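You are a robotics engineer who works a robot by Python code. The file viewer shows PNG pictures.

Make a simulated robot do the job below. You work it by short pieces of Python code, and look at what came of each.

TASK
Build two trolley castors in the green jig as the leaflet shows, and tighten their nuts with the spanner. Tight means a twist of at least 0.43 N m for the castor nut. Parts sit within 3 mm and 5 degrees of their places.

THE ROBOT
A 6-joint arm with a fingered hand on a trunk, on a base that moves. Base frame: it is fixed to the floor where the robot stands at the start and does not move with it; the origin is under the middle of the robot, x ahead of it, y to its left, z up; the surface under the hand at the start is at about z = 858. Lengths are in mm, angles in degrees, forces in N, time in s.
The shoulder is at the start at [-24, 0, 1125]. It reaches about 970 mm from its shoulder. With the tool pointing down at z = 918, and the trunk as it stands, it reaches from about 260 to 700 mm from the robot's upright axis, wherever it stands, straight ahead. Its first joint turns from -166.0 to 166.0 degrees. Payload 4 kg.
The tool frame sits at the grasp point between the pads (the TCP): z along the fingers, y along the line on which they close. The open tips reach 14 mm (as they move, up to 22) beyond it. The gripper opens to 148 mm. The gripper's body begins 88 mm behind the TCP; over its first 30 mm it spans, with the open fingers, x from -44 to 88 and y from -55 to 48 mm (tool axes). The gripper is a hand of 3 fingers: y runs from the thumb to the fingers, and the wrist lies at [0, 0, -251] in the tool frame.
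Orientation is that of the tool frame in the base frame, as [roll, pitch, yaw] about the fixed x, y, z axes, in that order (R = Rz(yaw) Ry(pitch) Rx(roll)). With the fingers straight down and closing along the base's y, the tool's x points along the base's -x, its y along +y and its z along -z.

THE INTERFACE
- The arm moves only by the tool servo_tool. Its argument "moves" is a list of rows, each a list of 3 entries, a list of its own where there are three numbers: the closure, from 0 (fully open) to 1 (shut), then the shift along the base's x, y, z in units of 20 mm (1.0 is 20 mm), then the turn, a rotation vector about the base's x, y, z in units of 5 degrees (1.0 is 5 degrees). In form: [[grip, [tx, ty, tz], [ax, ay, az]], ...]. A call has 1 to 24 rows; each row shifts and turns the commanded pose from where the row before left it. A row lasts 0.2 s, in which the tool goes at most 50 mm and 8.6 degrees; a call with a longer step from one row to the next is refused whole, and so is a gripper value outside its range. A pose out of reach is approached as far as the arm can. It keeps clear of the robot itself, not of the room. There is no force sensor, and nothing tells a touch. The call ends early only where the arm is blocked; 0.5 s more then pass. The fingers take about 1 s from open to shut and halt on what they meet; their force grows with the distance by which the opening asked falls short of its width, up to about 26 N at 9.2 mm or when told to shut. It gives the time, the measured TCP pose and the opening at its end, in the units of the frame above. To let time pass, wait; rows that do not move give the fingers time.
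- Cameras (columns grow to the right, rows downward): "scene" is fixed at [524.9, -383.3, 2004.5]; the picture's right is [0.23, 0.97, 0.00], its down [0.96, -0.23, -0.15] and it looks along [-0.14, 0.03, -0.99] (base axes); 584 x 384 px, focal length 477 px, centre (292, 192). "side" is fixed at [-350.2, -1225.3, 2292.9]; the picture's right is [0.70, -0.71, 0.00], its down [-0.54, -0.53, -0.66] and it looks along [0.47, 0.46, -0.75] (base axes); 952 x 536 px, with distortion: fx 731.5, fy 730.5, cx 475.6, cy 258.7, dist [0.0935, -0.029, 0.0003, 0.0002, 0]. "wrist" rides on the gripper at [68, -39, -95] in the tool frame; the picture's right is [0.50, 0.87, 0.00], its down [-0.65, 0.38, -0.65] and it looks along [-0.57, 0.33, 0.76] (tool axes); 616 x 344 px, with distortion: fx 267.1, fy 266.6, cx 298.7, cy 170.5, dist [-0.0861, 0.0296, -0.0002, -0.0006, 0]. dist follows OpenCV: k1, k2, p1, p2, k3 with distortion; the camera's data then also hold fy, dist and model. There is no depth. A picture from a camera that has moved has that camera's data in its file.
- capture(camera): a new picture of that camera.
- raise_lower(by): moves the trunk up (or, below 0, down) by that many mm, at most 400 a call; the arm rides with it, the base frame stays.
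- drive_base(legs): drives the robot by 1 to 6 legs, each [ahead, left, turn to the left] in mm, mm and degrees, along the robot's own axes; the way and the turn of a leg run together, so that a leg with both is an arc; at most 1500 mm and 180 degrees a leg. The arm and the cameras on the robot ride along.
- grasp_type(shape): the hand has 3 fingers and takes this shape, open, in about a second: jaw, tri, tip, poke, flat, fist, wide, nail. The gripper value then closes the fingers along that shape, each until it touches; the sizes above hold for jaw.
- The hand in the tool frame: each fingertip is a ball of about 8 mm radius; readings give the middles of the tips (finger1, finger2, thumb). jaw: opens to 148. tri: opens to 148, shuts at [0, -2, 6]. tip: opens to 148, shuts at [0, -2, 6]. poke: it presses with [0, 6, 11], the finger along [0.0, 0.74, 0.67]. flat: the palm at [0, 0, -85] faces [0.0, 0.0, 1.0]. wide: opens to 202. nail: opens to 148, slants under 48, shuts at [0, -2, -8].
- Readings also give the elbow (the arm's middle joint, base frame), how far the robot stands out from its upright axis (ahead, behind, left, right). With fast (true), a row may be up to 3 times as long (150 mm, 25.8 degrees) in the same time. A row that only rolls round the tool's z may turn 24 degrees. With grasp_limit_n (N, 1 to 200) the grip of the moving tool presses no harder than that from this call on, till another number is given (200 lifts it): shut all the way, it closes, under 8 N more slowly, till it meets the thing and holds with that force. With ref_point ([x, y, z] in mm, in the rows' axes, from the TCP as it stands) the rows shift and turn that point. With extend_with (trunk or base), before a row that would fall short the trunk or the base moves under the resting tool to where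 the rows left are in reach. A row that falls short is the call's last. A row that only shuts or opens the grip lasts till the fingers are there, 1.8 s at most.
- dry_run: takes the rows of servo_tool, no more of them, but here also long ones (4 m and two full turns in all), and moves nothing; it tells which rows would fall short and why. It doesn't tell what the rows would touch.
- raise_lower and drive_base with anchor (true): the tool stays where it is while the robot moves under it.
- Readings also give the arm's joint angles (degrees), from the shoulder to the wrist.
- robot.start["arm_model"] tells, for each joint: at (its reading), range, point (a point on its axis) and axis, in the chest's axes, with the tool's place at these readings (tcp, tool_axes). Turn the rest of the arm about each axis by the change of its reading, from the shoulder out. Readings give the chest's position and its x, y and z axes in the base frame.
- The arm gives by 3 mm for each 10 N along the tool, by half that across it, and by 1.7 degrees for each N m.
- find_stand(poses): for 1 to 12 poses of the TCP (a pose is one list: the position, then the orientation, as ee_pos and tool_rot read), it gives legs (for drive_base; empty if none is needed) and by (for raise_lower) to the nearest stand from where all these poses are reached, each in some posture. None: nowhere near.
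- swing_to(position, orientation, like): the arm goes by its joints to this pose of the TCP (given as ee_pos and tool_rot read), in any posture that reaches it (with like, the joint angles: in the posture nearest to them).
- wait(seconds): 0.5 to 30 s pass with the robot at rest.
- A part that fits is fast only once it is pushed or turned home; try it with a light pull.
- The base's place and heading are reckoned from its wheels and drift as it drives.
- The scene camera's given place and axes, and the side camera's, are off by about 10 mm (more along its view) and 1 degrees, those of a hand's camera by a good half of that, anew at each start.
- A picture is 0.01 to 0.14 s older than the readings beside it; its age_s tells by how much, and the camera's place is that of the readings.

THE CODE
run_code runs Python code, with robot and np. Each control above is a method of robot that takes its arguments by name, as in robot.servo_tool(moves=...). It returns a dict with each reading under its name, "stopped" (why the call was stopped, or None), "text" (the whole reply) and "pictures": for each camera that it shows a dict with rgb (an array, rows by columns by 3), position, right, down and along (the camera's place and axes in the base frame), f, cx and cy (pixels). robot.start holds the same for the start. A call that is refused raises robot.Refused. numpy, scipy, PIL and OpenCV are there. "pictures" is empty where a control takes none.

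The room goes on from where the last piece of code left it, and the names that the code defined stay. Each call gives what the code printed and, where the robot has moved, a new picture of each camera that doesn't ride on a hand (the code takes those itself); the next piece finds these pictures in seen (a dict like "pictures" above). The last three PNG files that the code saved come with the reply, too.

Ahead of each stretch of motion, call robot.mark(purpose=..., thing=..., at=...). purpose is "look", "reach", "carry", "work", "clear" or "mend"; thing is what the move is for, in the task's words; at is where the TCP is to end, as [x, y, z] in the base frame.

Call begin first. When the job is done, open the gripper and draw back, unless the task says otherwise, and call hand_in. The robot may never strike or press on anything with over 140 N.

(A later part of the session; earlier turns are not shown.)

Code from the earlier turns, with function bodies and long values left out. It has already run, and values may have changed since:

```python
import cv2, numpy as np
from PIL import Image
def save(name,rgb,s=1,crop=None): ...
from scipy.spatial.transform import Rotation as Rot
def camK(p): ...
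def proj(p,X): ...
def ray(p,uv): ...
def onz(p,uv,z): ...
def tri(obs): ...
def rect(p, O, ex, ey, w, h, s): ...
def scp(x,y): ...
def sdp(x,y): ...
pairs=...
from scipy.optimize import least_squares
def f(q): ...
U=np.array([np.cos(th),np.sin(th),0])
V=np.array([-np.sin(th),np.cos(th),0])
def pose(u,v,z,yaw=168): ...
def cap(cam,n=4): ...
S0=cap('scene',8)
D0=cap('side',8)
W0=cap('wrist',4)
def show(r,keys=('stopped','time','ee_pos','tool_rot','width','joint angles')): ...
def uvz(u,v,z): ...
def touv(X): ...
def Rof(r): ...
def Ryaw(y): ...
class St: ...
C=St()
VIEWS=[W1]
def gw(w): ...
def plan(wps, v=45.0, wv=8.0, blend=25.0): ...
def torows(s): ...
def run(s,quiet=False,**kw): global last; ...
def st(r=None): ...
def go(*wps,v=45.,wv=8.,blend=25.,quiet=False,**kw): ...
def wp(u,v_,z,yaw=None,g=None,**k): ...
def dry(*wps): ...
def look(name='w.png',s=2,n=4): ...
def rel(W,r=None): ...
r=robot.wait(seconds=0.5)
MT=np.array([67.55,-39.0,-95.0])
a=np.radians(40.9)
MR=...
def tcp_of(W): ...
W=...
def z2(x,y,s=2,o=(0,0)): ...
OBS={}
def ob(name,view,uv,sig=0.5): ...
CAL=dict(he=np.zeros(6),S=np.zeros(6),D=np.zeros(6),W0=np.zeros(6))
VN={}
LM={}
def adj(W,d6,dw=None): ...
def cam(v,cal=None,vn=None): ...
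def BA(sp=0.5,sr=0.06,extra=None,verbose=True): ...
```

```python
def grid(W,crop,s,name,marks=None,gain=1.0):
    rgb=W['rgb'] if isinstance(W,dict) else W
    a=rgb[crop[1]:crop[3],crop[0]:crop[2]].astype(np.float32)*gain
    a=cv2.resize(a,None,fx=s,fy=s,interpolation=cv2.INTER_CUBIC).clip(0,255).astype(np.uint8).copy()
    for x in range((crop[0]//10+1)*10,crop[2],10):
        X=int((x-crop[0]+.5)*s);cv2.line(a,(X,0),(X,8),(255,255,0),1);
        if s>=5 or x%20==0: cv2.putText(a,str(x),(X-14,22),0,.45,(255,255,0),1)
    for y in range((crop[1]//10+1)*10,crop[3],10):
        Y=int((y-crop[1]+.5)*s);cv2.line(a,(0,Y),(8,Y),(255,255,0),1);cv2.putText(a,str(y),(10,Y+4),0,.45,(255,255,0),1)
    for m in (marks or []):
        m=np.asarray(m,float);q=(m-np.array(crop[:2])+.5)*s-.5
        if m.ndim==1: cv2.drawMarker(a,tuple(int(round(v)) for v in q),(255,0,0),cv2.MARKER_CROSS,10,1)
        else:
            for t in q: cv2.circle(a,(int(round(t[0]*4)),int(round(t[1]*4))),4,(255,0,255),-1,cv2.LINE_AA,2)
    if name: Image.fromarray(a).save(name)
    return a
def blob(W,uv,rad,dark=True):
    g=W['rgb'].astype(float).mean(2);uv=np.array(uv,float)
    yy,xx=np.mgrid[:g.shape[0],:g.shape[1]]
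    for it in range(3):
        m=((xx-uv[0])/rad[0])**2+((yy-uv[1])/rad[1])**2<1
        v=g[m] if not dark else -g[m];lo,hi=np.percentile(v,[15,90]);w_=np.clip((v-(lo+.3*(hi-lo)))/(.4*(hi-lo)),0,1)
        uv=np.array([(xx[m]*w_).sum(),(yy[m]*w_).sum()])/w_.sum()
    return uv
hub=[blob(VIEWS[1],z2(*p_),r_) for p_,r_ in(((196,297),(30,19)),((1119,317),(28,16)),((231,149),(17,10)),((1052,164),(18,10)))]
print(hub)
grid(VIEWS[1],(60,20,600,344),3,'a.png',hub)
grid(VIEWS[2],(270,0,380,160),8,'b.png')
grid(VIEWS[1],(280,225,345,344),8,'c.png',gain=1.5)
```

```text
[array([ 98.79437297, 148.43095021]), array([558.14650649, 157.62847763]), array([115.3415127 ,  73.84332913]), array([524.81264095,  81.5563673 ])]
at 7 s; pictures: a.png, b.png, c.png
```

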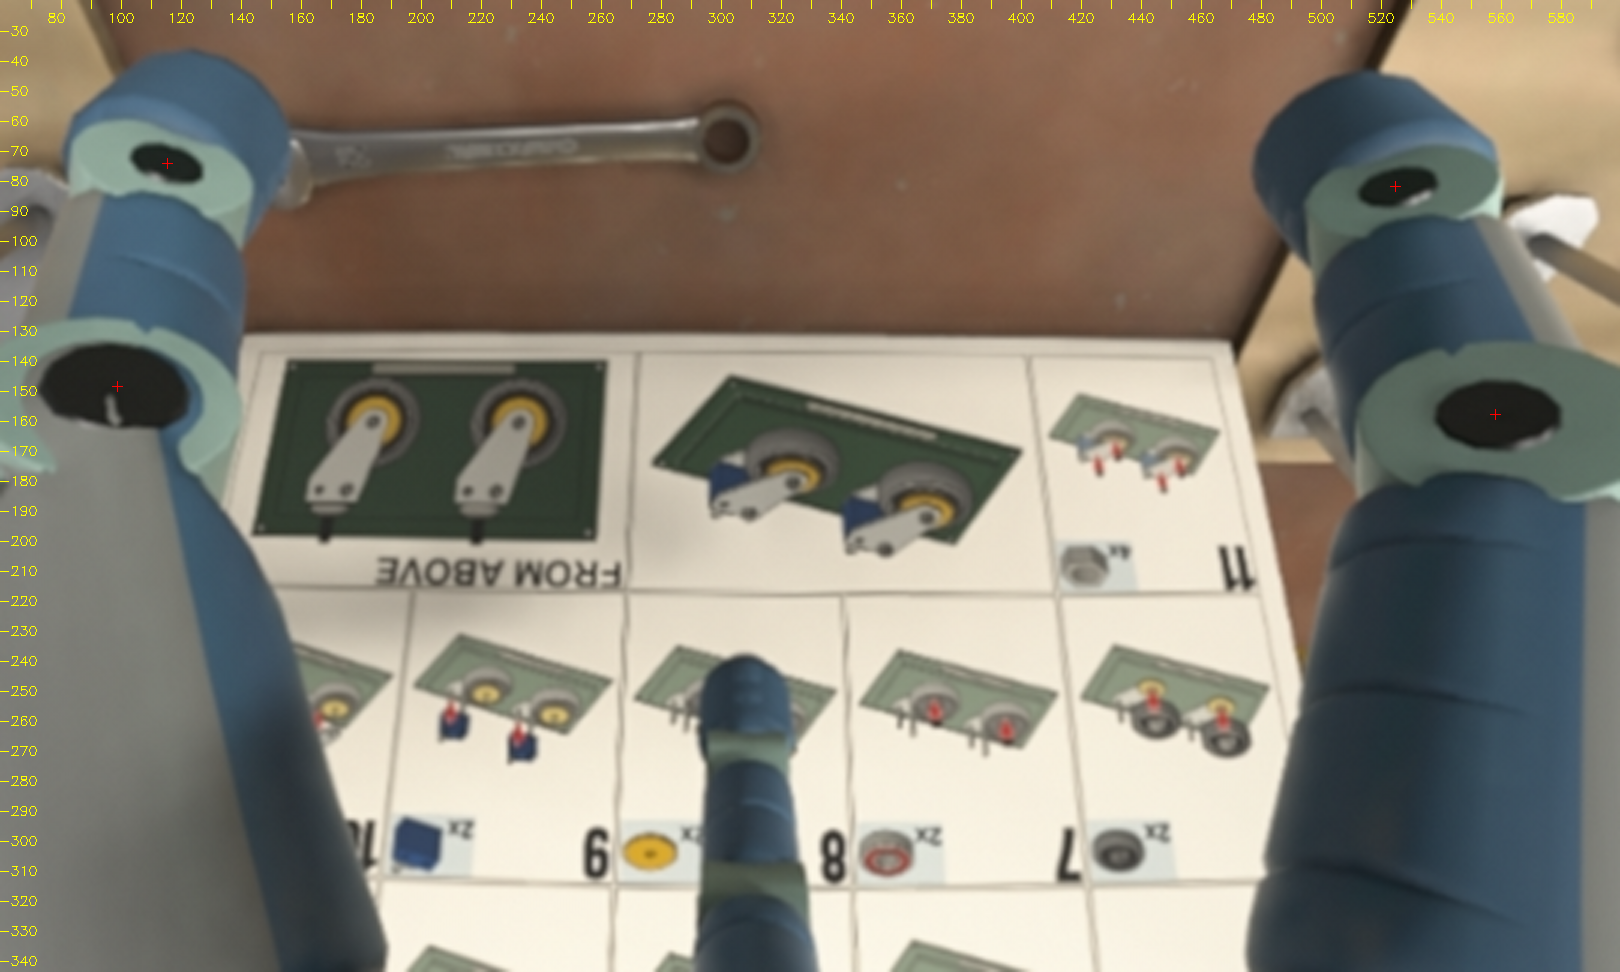

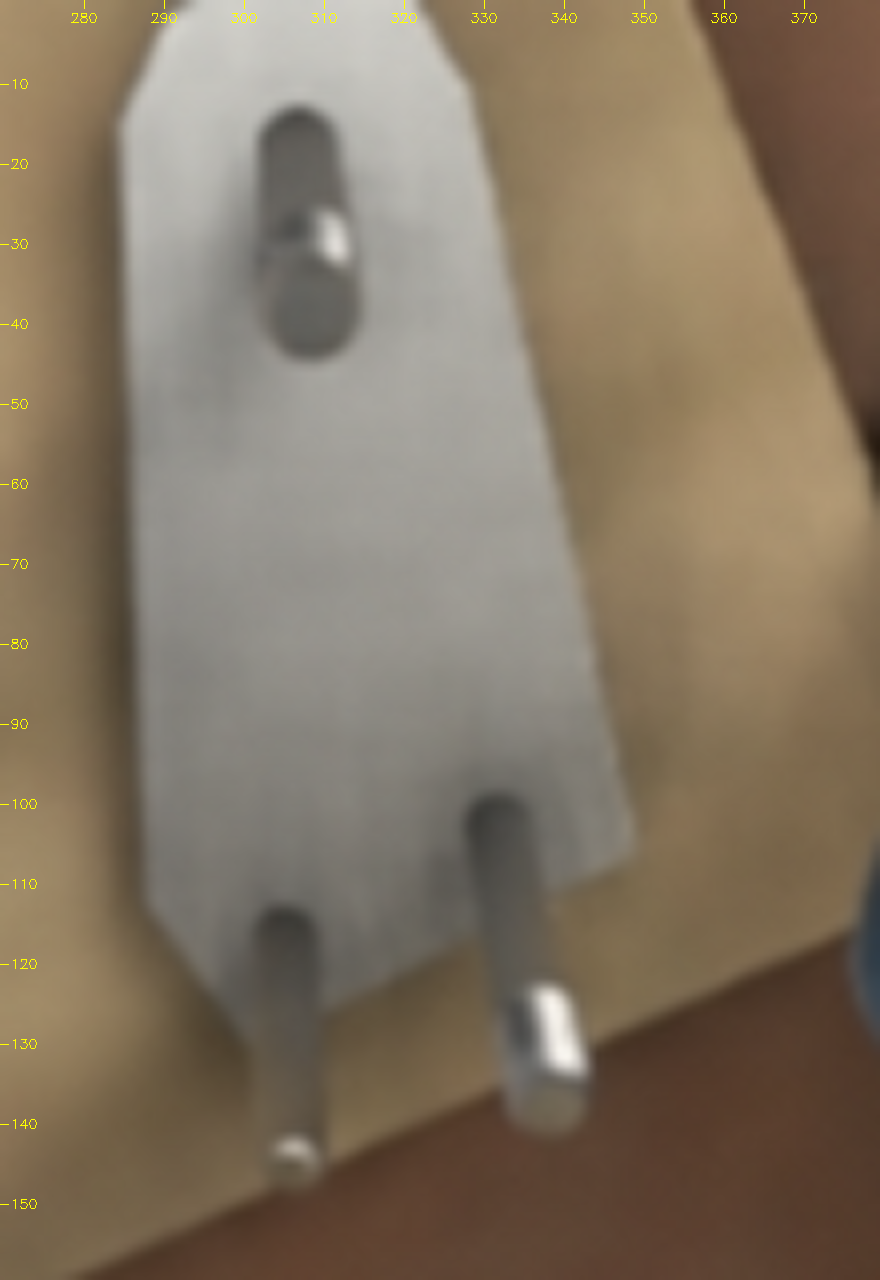

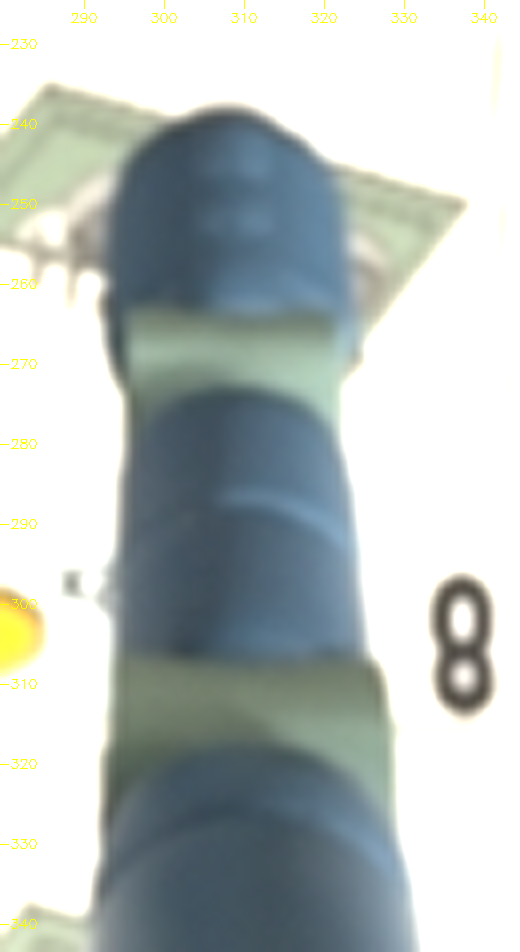

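```python
WT=dict(W0);WT.update(position=MT,right=MR[0],down=MR[1],along=MR[2])
def tcam(cal=None): return adj(WT,(cal or CAL)['he'])
e2=np.array([-np.sqrt(3)/2,.5,0]);nS=np.array([.5,np.sqrt(3)/2,0])
def ex_(cal,vn,X):
    c=tcam(cal);o=[]
    o.append((proj(c,e2*82+[0,0,6])-[308.0,249.8])/[.6,2.])
    o.append([(proj(c,e2*61+[0,0,-41])[0]-310.9)/.6])
    for i,j in((0,1),(2,3)):
        Cc,v=ray(c,[hub[i],hub[j]]);M=np.eye(3)-2*np.outer(nS,nS);C2=M@Cc;v2=M@v[1]
        n=np.cross(v[0],v2);n/=np.linalg.norm(n);o.append([(C2-Cc)@n/.4])
    return np.concatenate(o)
ob('aT',2,(308.3,38.2));ob('lT',2,(338,137.6));ob('sT',2,(306.2,145.3));ob('aB',2,(306.7,17.5));ob('lB',2,(331.6,102.2));ob('sB',2,(305.2,116.3))
o=(130,30)
ob('aT',0,z2(500,345,8,o),1);ob('lT',0,z2(319,637,8,o),1);ob('sT',0,z2(190,552,8,o),1);ob('aB',0,z2(579,239,8,o),1);ob('lB',0,z2(409,511,8,o),1);ob('sB',0,z2(281,452,8,o),1)
o=(535,265)
ob('aT','D',z2(196,207,10,o));ob('lT','D',z2(466,114,10,o));ob('sT','D',z2(535,210,10,o));ob('aB','D',z2(180,350,10,o));ob('lB','D',z2(443,261,10,o));ob('sB','D',z2(517,330,10,o))
BA(extra=ex_,verbose=False);print(ex_(CAL,VN,LM).round(1))
for k in ['aT','lT','sT','aB','lB','sB','h1','h2','h3','h4','h5','h6','spr','tr3','cpR']:print(k,touv(LM[k]).round(1),{v:round(float(np.linalg.norm(proj(cam(v),LM[k])-o[0])),1) for v,o in OBS[k].items()})
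c=tcam()
for i,j in((0,1),(2,3)):
    Cc,v=ray(c,[hub[i],hub[j]]);M=np.eye(3)-2*np.outer(nS,nS)
    print([ (Cc+v[0]*(x-Cc[0])/v[0][0]).round(1) for x in (9,10,11)],[ (M@Cc+M@v[1]*(x-(M@Cc)[0])/(M@v[1])[0]).round(1) for x in (9,10,11)])
```

```text
he [-7.16  0.06  0.43 -0.2  -0.02 -0.93] sd [0.59 1.29 1.78 0.17 0.18 0.1 ] rms 0.4
[-0.   0.  -0.3 -0.8  0. ]
aT [ 683.2 -452.   924.2] {2: 0.1, 0: 1.2, 'D': 0.2}
lT [ 754.6 -465.7  926.1] {2: 0.1, 0: 1.0, 'D': 0.1}
sT [ 755.3 -492.8  916.6] {2: 0.0, 0: 0.3, 'D': 0.0}
aB [ 682.6 -451.8  869.1] {2: 0.2, 0: 0.8, 'D': 0.3}
lB [ 755.  -465.6  868.9] {2: 0.1, 0: 0.9, 'D': 0.1}
sB [ 755.7 -493.3  869.5] {2: 0.1, 0: 0.3, 'D': 0.1}
h1 [ 455.7 -290.1  871.1] {'S': 0.1, 'D': 0.1}
h2 [ 527.2 -334.2  871.5] {'S': 0.3, 'D': 0.1, 0: 0.2}
h3 [ 527.4 -306.2  871.3] {'S': 0.1, 'D': 0.2, 0: 0.1}
h4 [ 455.5 -141.2  870.9] {'S': 0.2, 'D': 0.2, 0: 0.2}
h5 [ 527.6 -183.7  869.6] {'S': 0.5, 'D': 0.1, 0: 0.1, 'W0': 0.7}
h6 [ 527.2 -156.3  870.3] {'S': 0.1, 'D': 0.2, 0: 0.2, 'W0': 0.1}
spr [ 664.7 -229.   859.3] {'S': 0.1, 'D': 0.5, 0: 0.6, 1: 0.2}
tr3 [ 786.7 -695.2  859.2] {'S': 0.2, 'D': 0.2, 0: 0.2, 2: 0.2}
cpR [ 665.  -603.2  878.5] {'S': 0.1, 'D': 0.0, 2: 0.0}
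[array([  9. , -67.6, -46.6]), array([ 10. , -67.2, -47.5]), array([ 11. , -66.8, -48.4])] [array([  9. , -67.7, -47.3]), array([ 10. , -67.1, -48.1]), array([ 11. , -66.6, -48.8])]
[array([  9. , -79.5, -16. ]), array([ 10. , -78.9, -17.5]), array([ 11. , -78.3, -18.9])] [array([  9. , -79. , -15.3]), array([ 10. , -78.2, -16.6]), array([ 11. , -77.5, -17.9])]
at 7 s; pictures: none, as the robot has not moved
```

```python
def tp(W=None):
    W=W or VIEWS[-1];return touv(tcp_of(W)[0])
def hubs(W,pts,rads):
    c=tcam();out=[]
    for i,(p_,r_) in enumerate(zip(pts,rads)):
        h=blob(W,p_,r_);Cc,v=ray(c,[h]);v=v[0]
        if i==1: M=np.eye(3)-2*np.outer(nS,nS);Cc=M@Cc;v=M@v
        out.append((Cc+v*(9.5-Cc[0])/v[0]).round(1))
    return out
print(hubs(VIEWS[2],[z2(413,229),z2(879,217)],[(13,10),(13,10)]))
robot.mark(purpose='reach',thing='fork plate (right)',at=list(uvz(755,-465.7,897)))
go(wp(754.7,-467.4,965,108,gw(32),b=10),wp(754.7,-467.4,950,108,gw(32)))
W=look(None);print(tp())
v=len(VIEWS)-1
grid(W,(200,40,430,260),5,'w.png',[proj(cam(v),LM[k]) for k in ('aT','lT','sT','aB','lB','sB')]+[proj(tcam(),np.c_[np.zeros(9),np.zeros(9),np.arange(9)*10.])])
```

```text
[array([  9.5, -50. , -15.7]), array([  9.5, -53.4, -11.4])]
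t7.7 uvz [ 755.2 -464.9  947.6] err [ 0.5  2.5 -2.4] yaw 108.0 rerr [ 0.05 -0.09  0.  ] w 37.1 g0.784 J [21.8, 54.6, 0.0, 46.4, 3.1, 71.9, -52.5] tips [[17.2, 10.1, 3.2], [-16.8, 10.0, 3.1], [0.0, -22.4, 4.1]]
view 3
[ 754.62561737 -463.11662964  947.23195803]
at 8 s; pictures: scene, side, w.png
```

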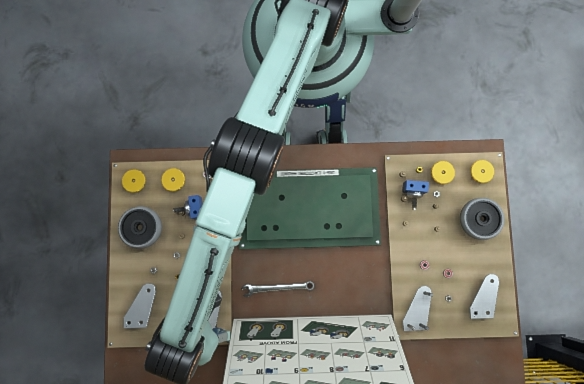

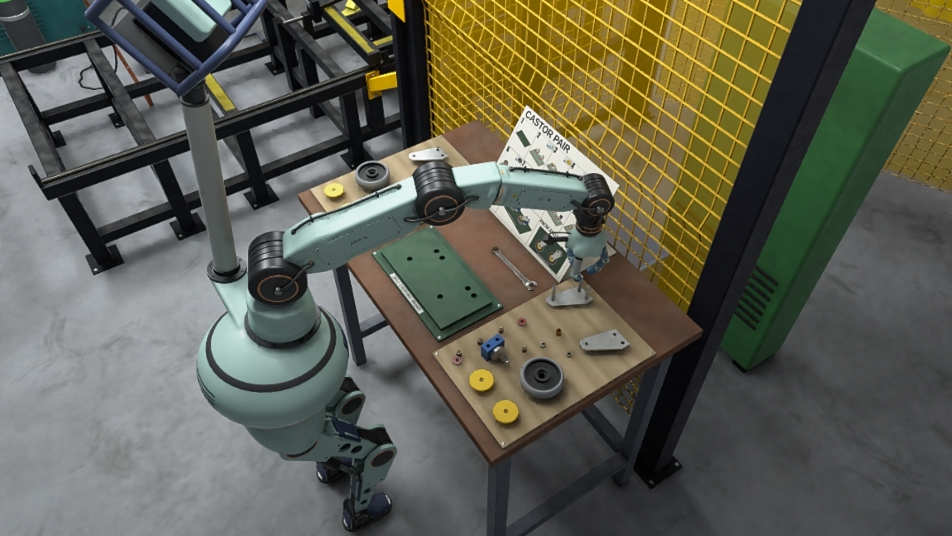

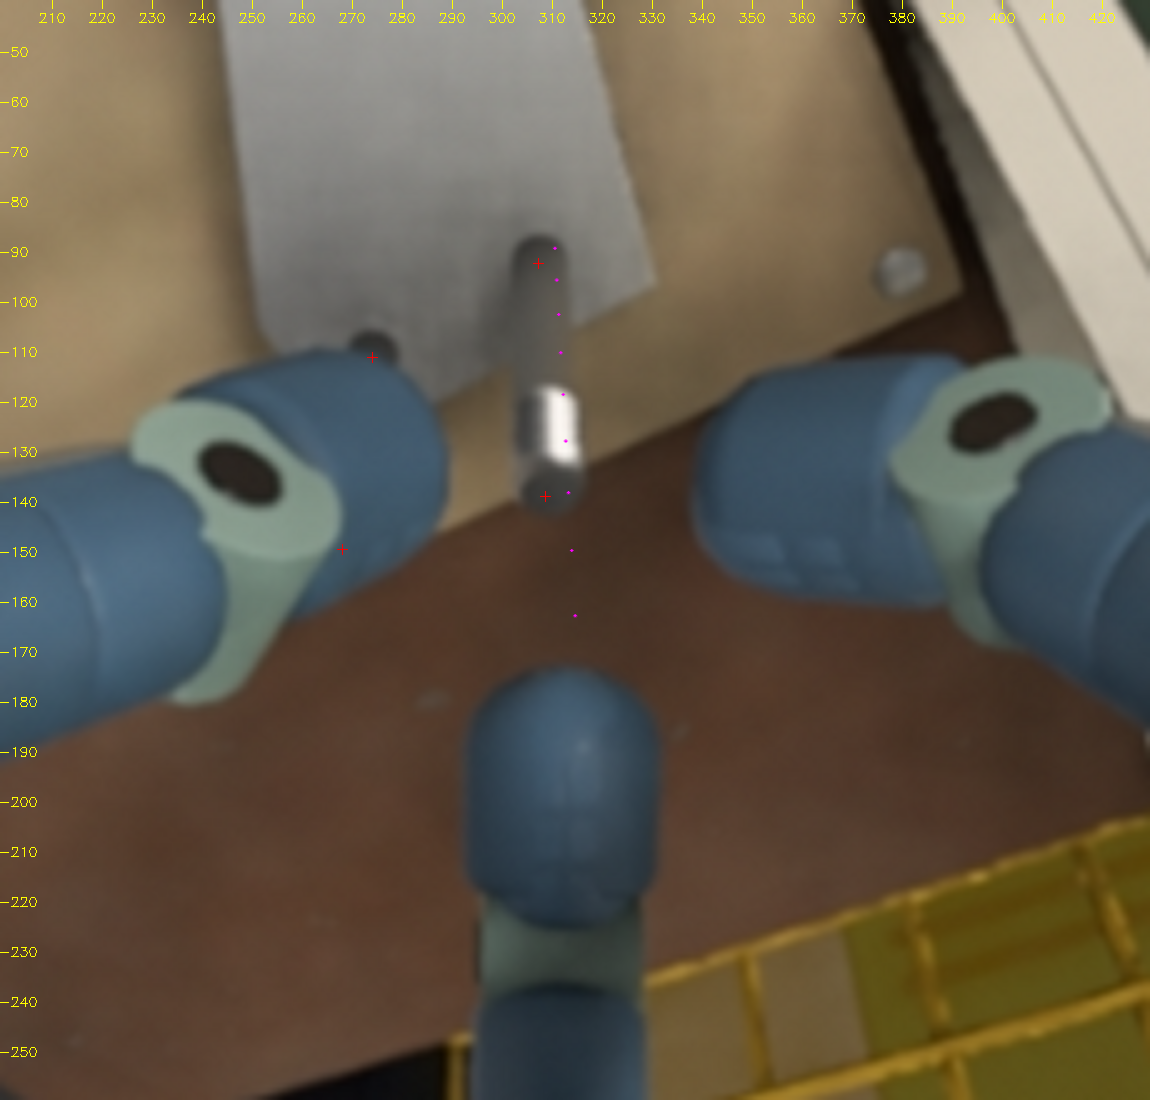

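```python
print(hubs(VIEWS[3],[(247.5,134),(398,124)],[(13,10),(13,10)]))
save('w.png',VIEWS[3]['rgb'],2)
D=cap('side',6);save('d.png',D['rgb'],10,(535,215,625,320))
print(robot.dry_run(moves=[[C.g,[0,0,0],[0,0,0]]])['text'])
```

```text
[array([  9.5, -34.7, -15.8]), array([  9.5, -38.8, -10.7])]
every row is in reach
fingertips at the last pose, as now bent (base frame): [[648.0, -590.0, 946.0], [659.0, -625.0, 946.0], [623.0, -617.0, 945.0]]
at 8 s; pictures: scene, side, w.png, d.png
```

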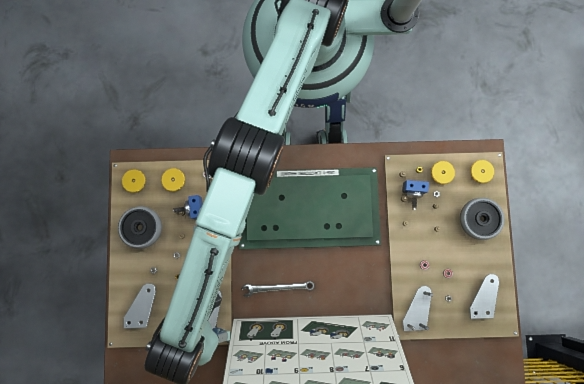

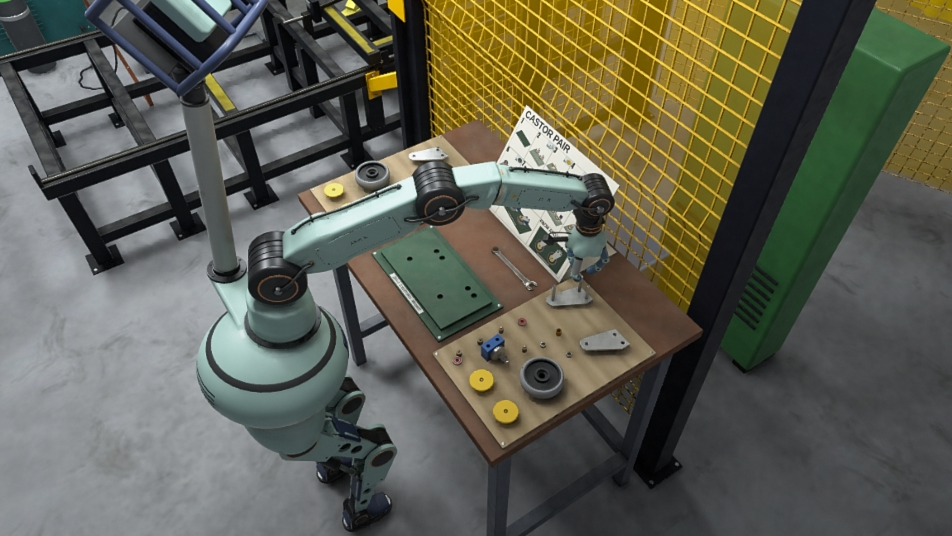

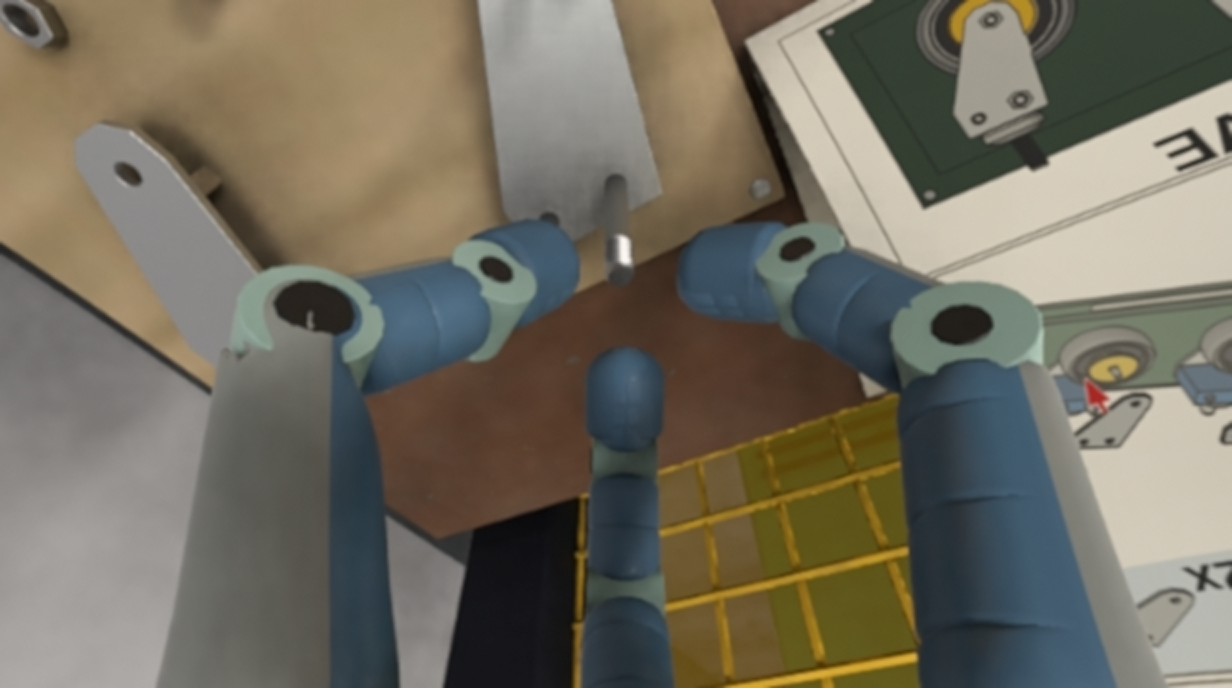

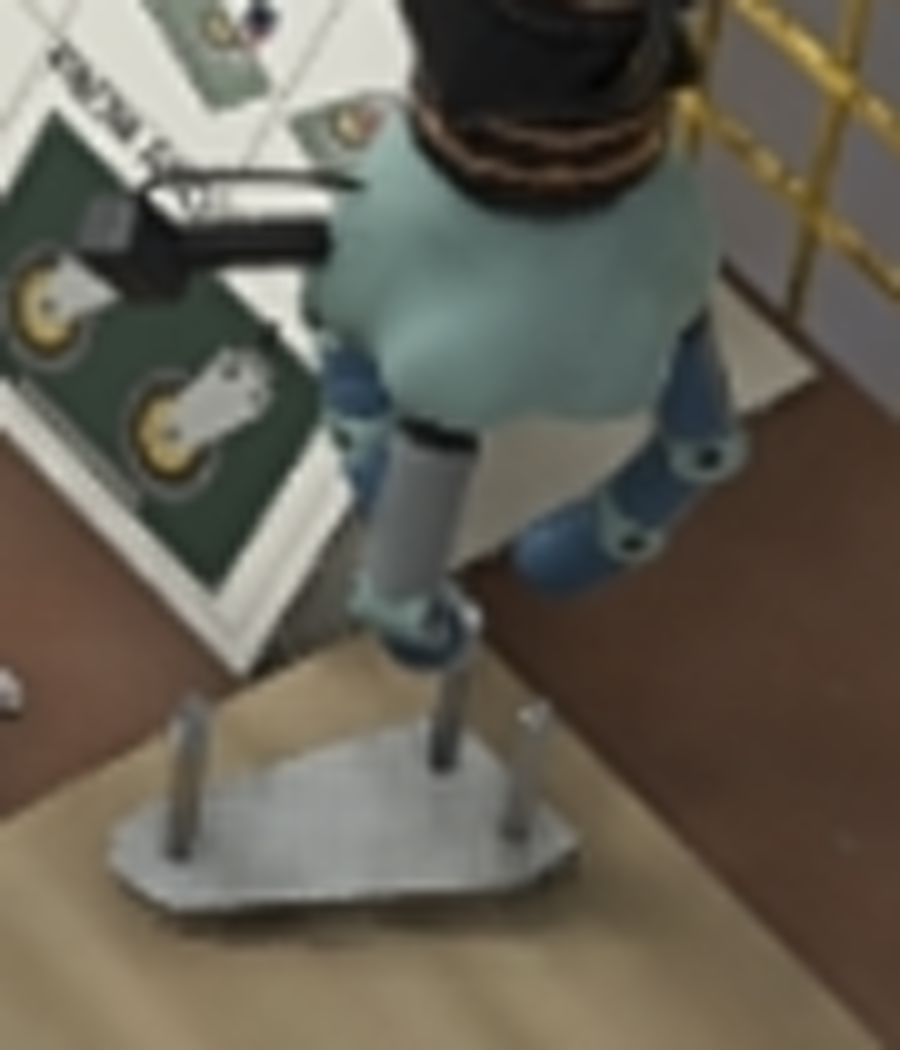

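```python
ob('lT',3,(309.5,137.7));ob('lB',3,(307.5,91.3));ob('sB',3,(274,110.2));ob('cpR',3,z2(128,174));ob('lfL',3,z2(745,41));ob('fa1',3,z2(820,29));ob('fa4',3,z2(924,208));ob('fan1',3,z2(1020,99));ob('fas1',3,z2(979,118));ob('faw1',3,z2(991,19))
ob('tr6',3,(379.6,93.7));ob('tr6',0,z2(578,687,8,(130,30)))
BA(extra=ex_,verbose=False,sp=.3);print({v:VN[v].round(2) for v in VN})
def top(v,u0,u1,v0,v1,z,s=6,name=None,marks=None,gain=1.):
    # top view as seen from the robot: up = +u, left = +v
    W=cam(v) if not isinstance(v,dict) else v
    a=rect(W,uvz(u1,v1,z),-V,-U,v1-v0,u1-u0,s);a=(a.astype(np.float32)*gain).clip(0,255).astype(np.uint8)
    step=10 if s>=4 else 20
    for vv in range(int(np.ceil(v0/step))*step,int(v1),step):
        X=int(round((v1-vv)*s));cv2.line(a,(X,0),(X,8),(255,255,0),1);cv2.putText(a,str(vv),(X-18,22),0,.4,(255,255,0),1)
    for uu in range(int(np.ceil(u0/step))*step,int(u1),step):
        Y=int(round((u1-uu)*s));cv2.line(a,(0,Y),(8,Y),(255,255,0),1);cv2.putText(a,str(uu),(10,Y+4),0,.4,(255,255,0),1)
    for m in (marks or []):
        m=np.asarray(m,float)
        if m.ndim==1:
            c=(int(round((v1-m[1])*s*8)),int(round((u1-m[0])*s*8)))
            if len(m)>2: cv2.circle(a,c,int(m[2]*s*8),(255,0,0),1,cv2.LINE_AA,3)
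            cv2.circle(a,c,12,(255,0,0),-1,cv2.LINE_AA,3)
        else: cv2.polylines(a,[np.round(np.c_[(v1-m[:,1]),(u1-m[:,0])]*s*8).astype(np.int32)],True,(255,0,255),1,cv2.LINE_AA,3)
    if name: Image.fromarray(a).save(name)
    return a
for k in ['aT','lT','sT','aB','lB','sB','h1','h2','h3','h4','h5','h6','tr6']:print(k,touv(LM[k]).round(1))
Image.fromarray(np.hstack([top(v,650,790,-530,-420,869,7) for v in (2,3)])).save('a.png')
Image.fromarray(np.hstack([top(v,650,790,-530,-420,869,7) for v in (0,'D')])).save('b.png')
```

```text
he [-7.12  0.54  0.93 -0.1  -0.02 -0.91] sd [0.55 1.21 1.63 0.15 0.17 0.09] rms 0.43
{0: array([-0.1 ,  0.04,  0.01,  0.01,  0.02,  0.01]), 1: array([ 0.08, -0.06, -0.11, -0.  , -0.  , -0.  ]), 2: array([ 0.03,  0.01, -0.27, -0.  ,  0.01,  0.  ]), 3: array([-0.02,  0.01,  0.34,  0.  , -0.01, -0.01])}
aT [ 683.7 -452.4  923.2]
lT [ 756.  -465.9  924. ]
sT [ 756.  -493.2  915.5]
aB [ 683.1 -452.1  867.9]
lB [ 755.8 -465.7  867.1]
sB [ 756.3 -493.6  868.1]
h1 [ 455.7 -289.9  870. ]
h2 [ 527.3 -334.1  870.3]
h3 [ 527.6 -306.   870.1]
h4 [ 455.5 -140.6  869.7]
h5 [ 527.8 -183.1  868.4]
h6 [ 527.4 -155.7  869.1]
tr6 [ 783.2 -422.1  864.3]
at 8 s; pictures: a.png, b.png
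```

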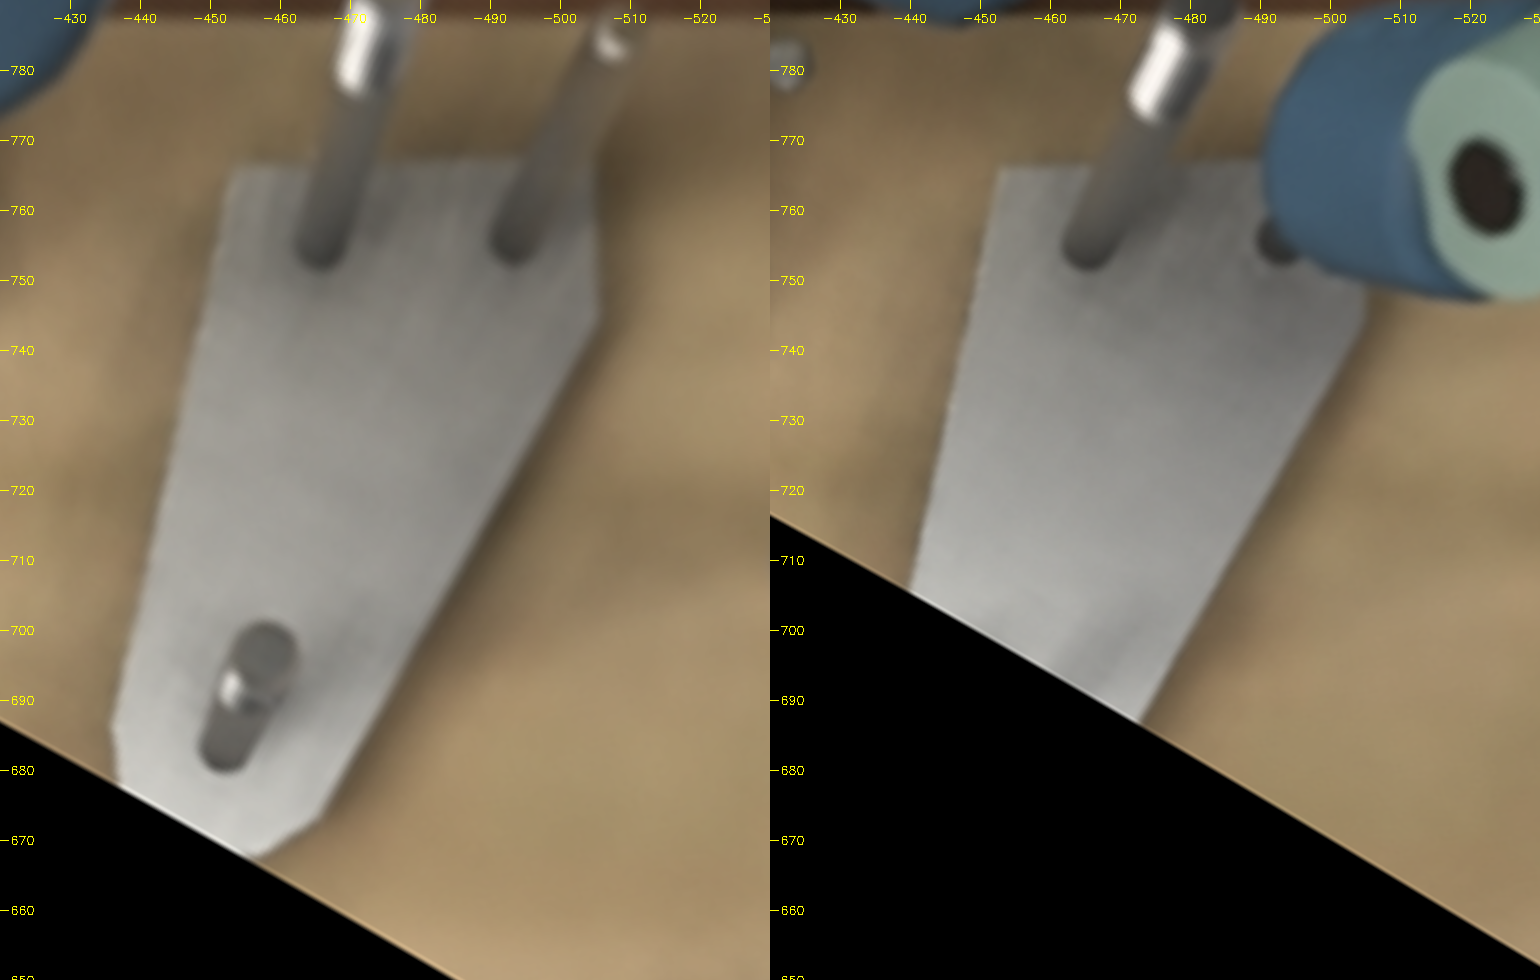

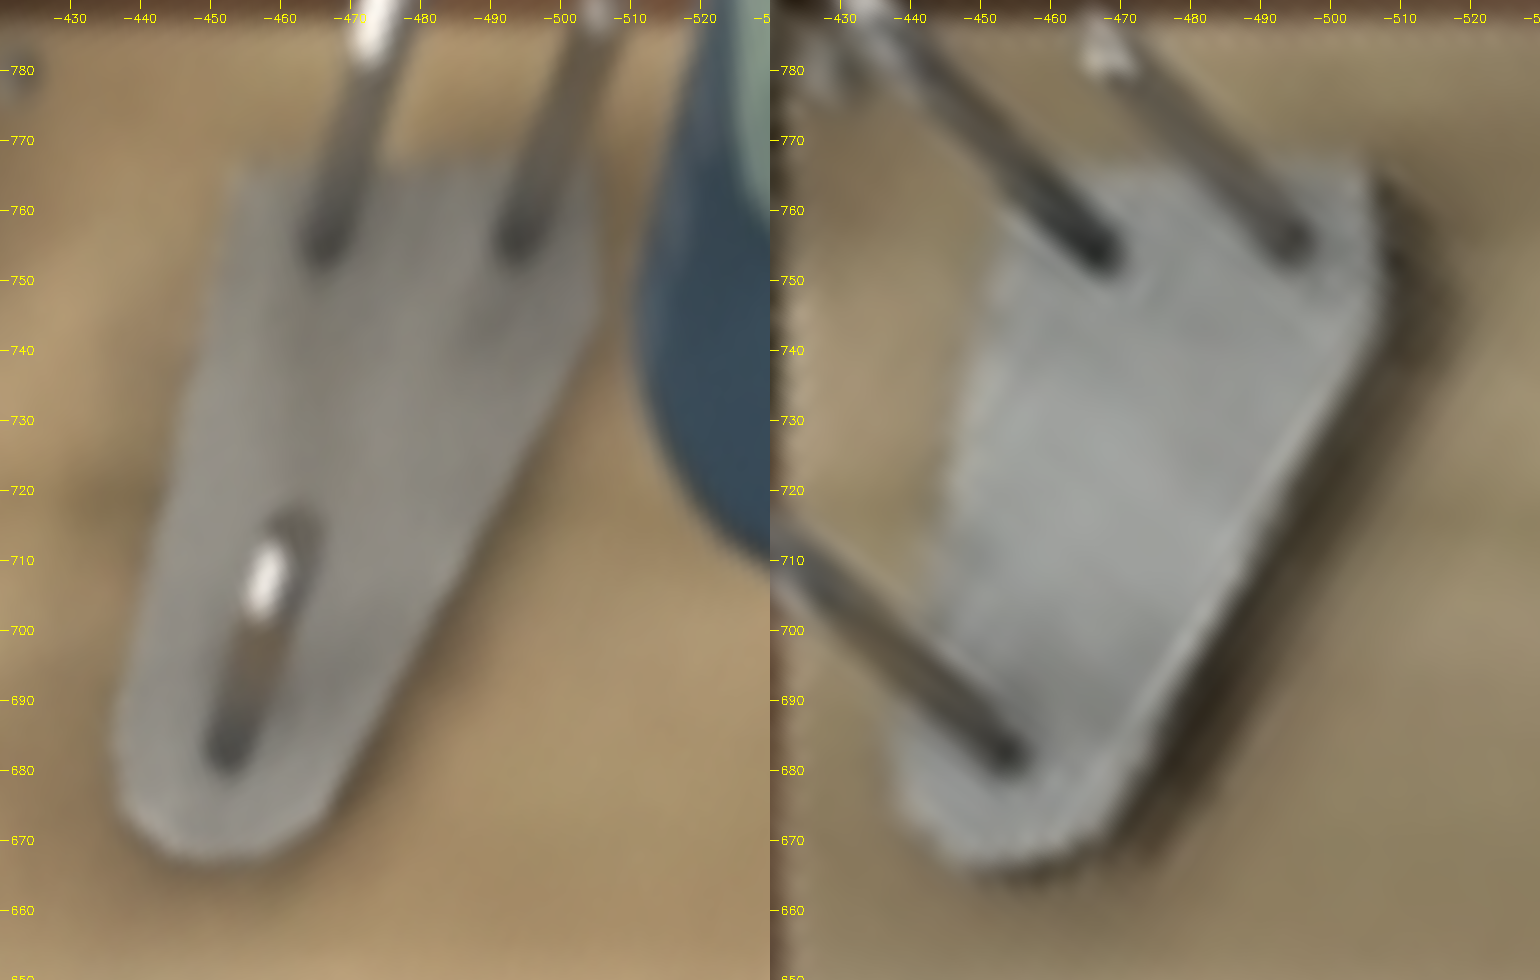

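```python
def ball(c,X,r):
    Cc=camK(c)[3];d=np.array(X,float)-Cc;L=np.linalg.norm(d);d/=L
    a=np.cross(d,[0,0,1.]);a/=np.linalg.norm(a);b=np.cross(d,a);t=np.linspace(0,2*np.pi,48)[:,None]
    return proj(c,Cc+d*(L-r*r/L)+(a*np.cos(t)+b*np.sin(t))*r*np.sqrt(1-r*r/L/L))
c=tcam()
tips=[[71,41,6],[-71,41,6],[0,-82,6]]
m=[ball(c,t,r) for t in tips for r in (8,10)]
A_=grid(VIEWS[1],(70,20,170,120),6,None,m,1.3);B_=grid(VIEWS[1],(465,20,565,120),6,None,m,1.3);C_=grid(VIEWS[1],(260,210,360,310),6,None,m,1.3)
Image.fromarray(np.hstack([A_,C_,B_])).save('a.png')
m=[ball(c,t,r) for t in VIEWS[3]['r']['fingertips'] for r in (8,10)]
grid(VIEWS[3],(220,90,420,240),7,'b.png',m,1.3)
```

```text
at 8 s; pictures: a.png, b.png
```

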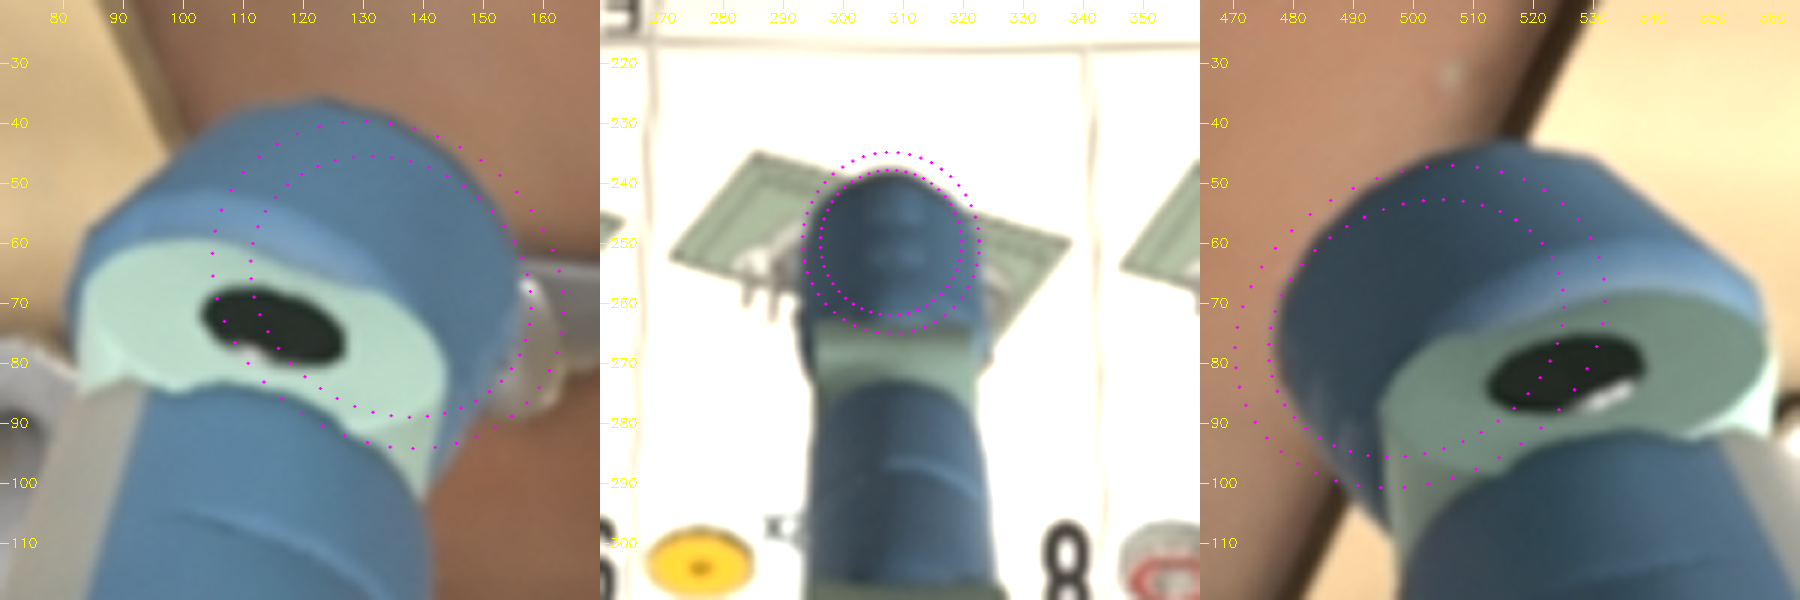

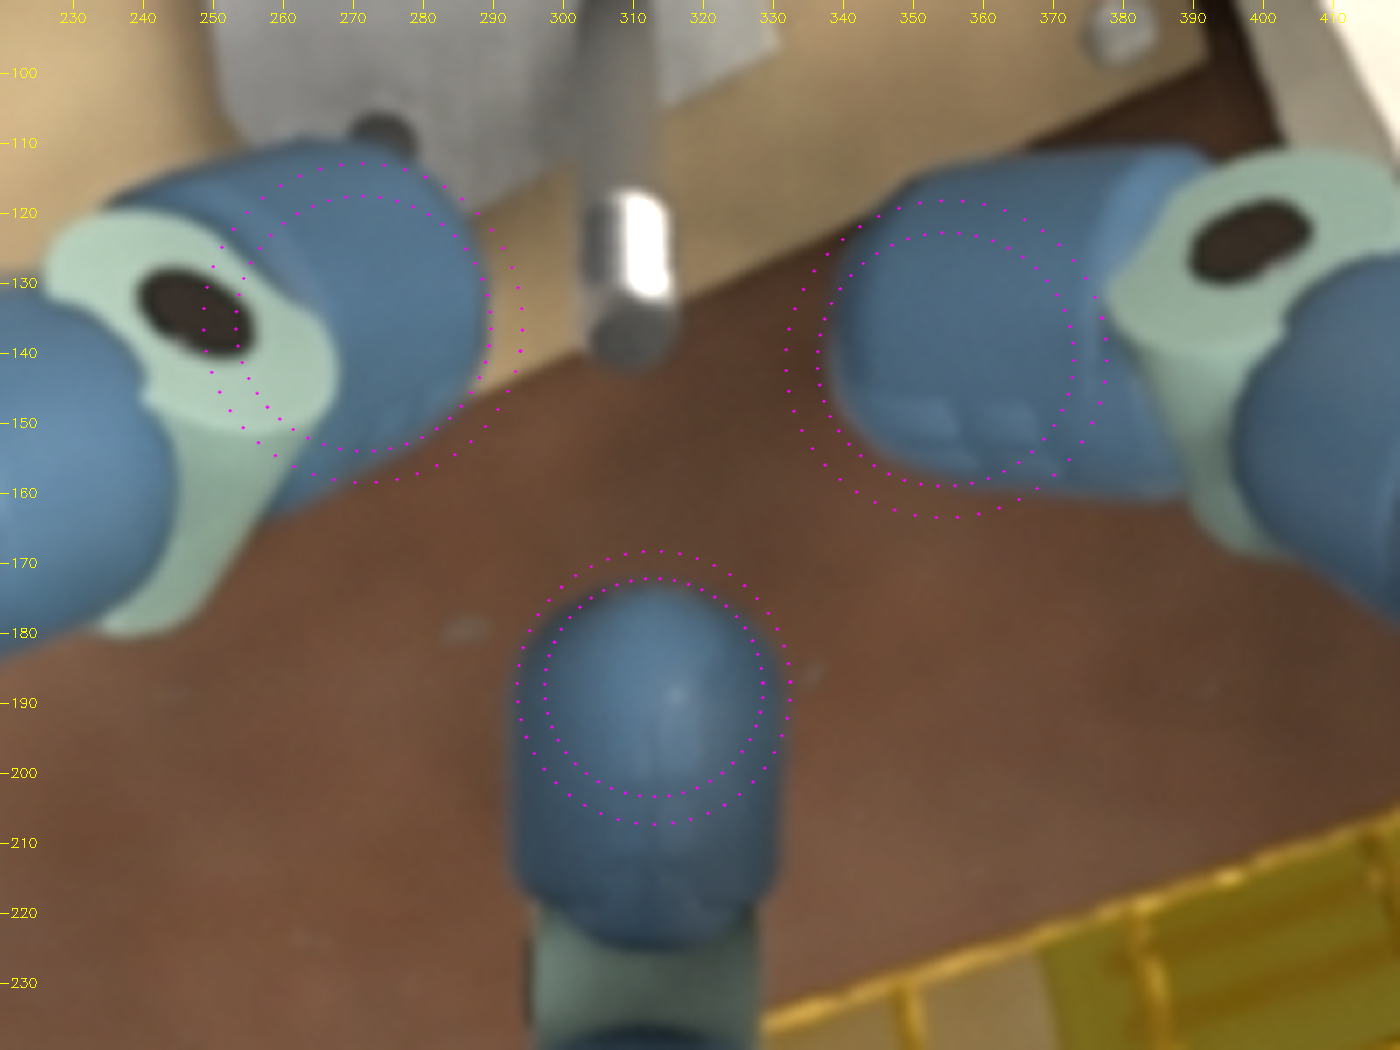

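```python
def now():
    W=robot.capture(camera='wrist')['pictures']['wrist'];p_,R_=tcp_of(W)
    return p_,R_
def perr():
    p_,R_=now();return touv(p_-C.p),touv((Rot.from_matrix(R_)*Ryaw(C.yaw).inv()).as_rotvec(degrees=True))
print(perr())
PL_A=np.array([683.2,-452.2]);PL_L=np.array([755.8,-465.7]);PL_S=np.array([756.3,-493.6])
OUT=np.array([(686,-436),(766,-452.5),(767.5,-505),(745,-505.7),(673,-465.7),(667.5,-456.5),(667,-445),(675,-437)],float)
def rot2(a): a=np.radians(a);return np.array([[np.cos(a),-np.sin(a)],[np.sin(a),np.cos(a)]])
def ang(d): return np.degrees(np.arctan2(d[1],d[0]))
a0=ang(PL_S-PL_L)+90
print(a0,ang(PL_L-PL_A),ang(PL_S-PL_A),np.linalg.norm(PL_L-PL_A),np.linalg.norm(PL_S-PL_A),np.linalg.norm(PL_S-PL_L))
print(((OUT-PL_A)@rot2(-2.2).T).round(1),(np.array([PL_L,PL_S])-PL_A)@rot2(-2.2).T)
def trigrasp(O,phi,dth=3.9):
    A=[];b=[]
    for (i,j),az,dr in(((0,1),phi+120,0),((1,2),phi,0),((3,4),phi-120,dth)):
        e=O[j]-O[i];n=np.array([-e[1],e[0]])/np.linalg.norm(e)
        d=rot2(az)[:,0];A.append([n[0],n[1],n@d]);b.append(n@O[i]+8-dr*(n@d))
    x=np.linalg.solve(A,b)
    return x,[x[:2]+rot2(az)[:,0]*(x[2]+dr) for az,dr in((phi+120,0),(phi,0),(phi-120,dth))]
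for phi in(-10,-18,-25):print(phi,trigrasp(OUT,phi))
```

```text
(array([-0.07438263,  4.28337036, -2.76804197]), array([ 0.18938376, -0.1370746 , -0.05368142]))
1.0266961800578684 -10.5338618096845 -29.524936966518073 73.84449877952986 84.00934471831089 27.90447992706551
[[  3.4  16.1]
 [ 82.7  -3.5]
 [ 82.2 -56. ]
 [ 59.7 -55.8]
 [-10.7 -13.1]
 [-15.9  -3.7]
 [-15.9   7.8]
 [ -7.6  15.5]] [[ 72.02825231 -16.27700431]
 [ 71.45686389 -44.17563358]]
-10 (array([ 740.57976028, -469.15845467,   34.59670926]), [array([ 728.74698882, -436.64818227]), array([ 774.65086779, -475.16611018]), array([ 715.83455255, -498.64864488])])
-18 (array([ 742.04233773, -471.65847225,   34.50155428]), [array([ 734.86906124, -437.91085971]), array([ 774.85526575, -482.32003886]), array([ 713.50442137, -497.35412755])])
-25 (array([ 743.31227728, -473.89441941,   35.0045874 ]), [array([ 740.26142647, -439.02303504]), array([ 775.03720742, -488.68799729]), array([ 711.44350498, -496.209174  ])])
at 8 s; pictures: none, as the robot has not moved
```

```python
def tgt(u,v_,z,yaw=None,g=None,**k):
    # waypoint corrected by the present error of the arm
    return dict(p=uvz(u,v_,z)-E[0]*U-E[1]*V-[0,0,E[2]],yaw=yaw,g=g,**k)
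def upd():
    global E
    E,er=perr();print('true',(touv(C.p)+E).round(2),'E',E.round(2),'rot',er.round(2));return E
upd()
robot.mark(purpose='reach',thing='fork plate (right)',at=list(uvz(742,-471.7,873)))
go(tgt(742,-471.7,945,120.25,gw(78),b=8),tgt(742,-471.7,892,v=25))
upd();W=look(None);v=len(VIEWS)-1
save('w.png',W['rgb'],2)
```

```text
true [ 754.63 -463.12  947.23] E [-0.07  4.28 -2.77] rot [ 0.19 -0.14 -0.05]
t9.0 uvz [ 741.8 -473.3  892.4] err [-0.3  2.7 -2.4] yaw 120.2 rerr [ 0.2  -0.22 -0.25] w 77.9 g0.473 J [22.8, 56.4, 0.0, 52.4, 3.5, 64.1, -66.0] tips [[41.2, 22.5, 6.7], [-40.2, 22.0, 5.7], [-0.2, -46.3, 5.5]]
true [ 743.26 -474.04  892.61] E [ 1.18  1.94 -2.16] rot [ 0.22 -0.15 -0.14]
view 4
at 9 s; pictures: scene, side, w.png
```

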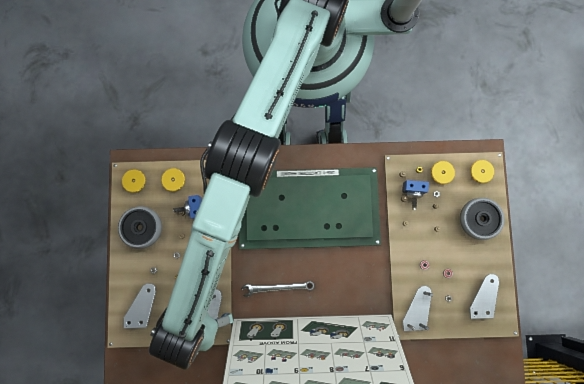

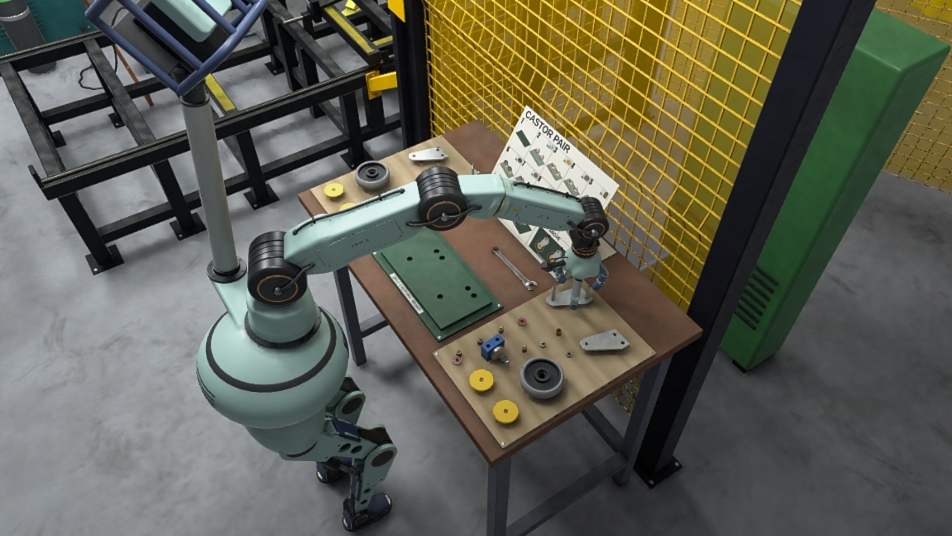

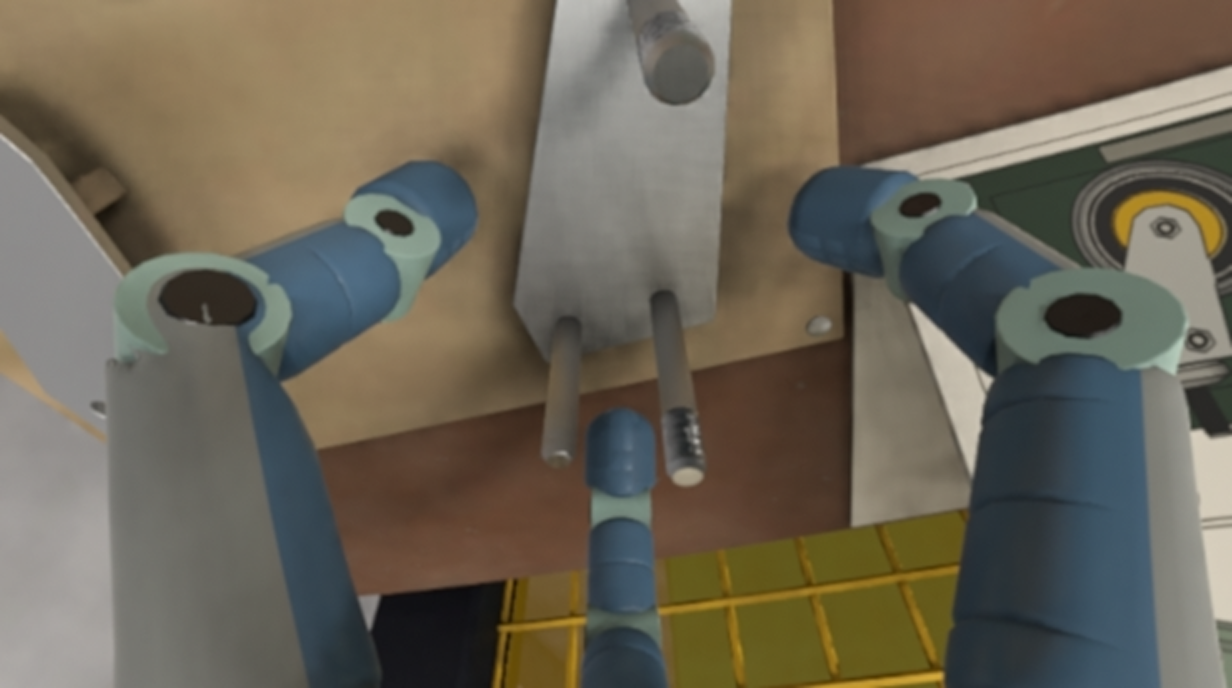

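```python
v=4
m=[proj(cam(v),LM[k]) for k in ('aT','lT','sT','lB','sB','tr6','fan1','faw1')]
grid(VIEWS[4],(245,0,425,260),5,'a.png',m,1.2)
```

```text
at 9 s; pictures: a.png
```

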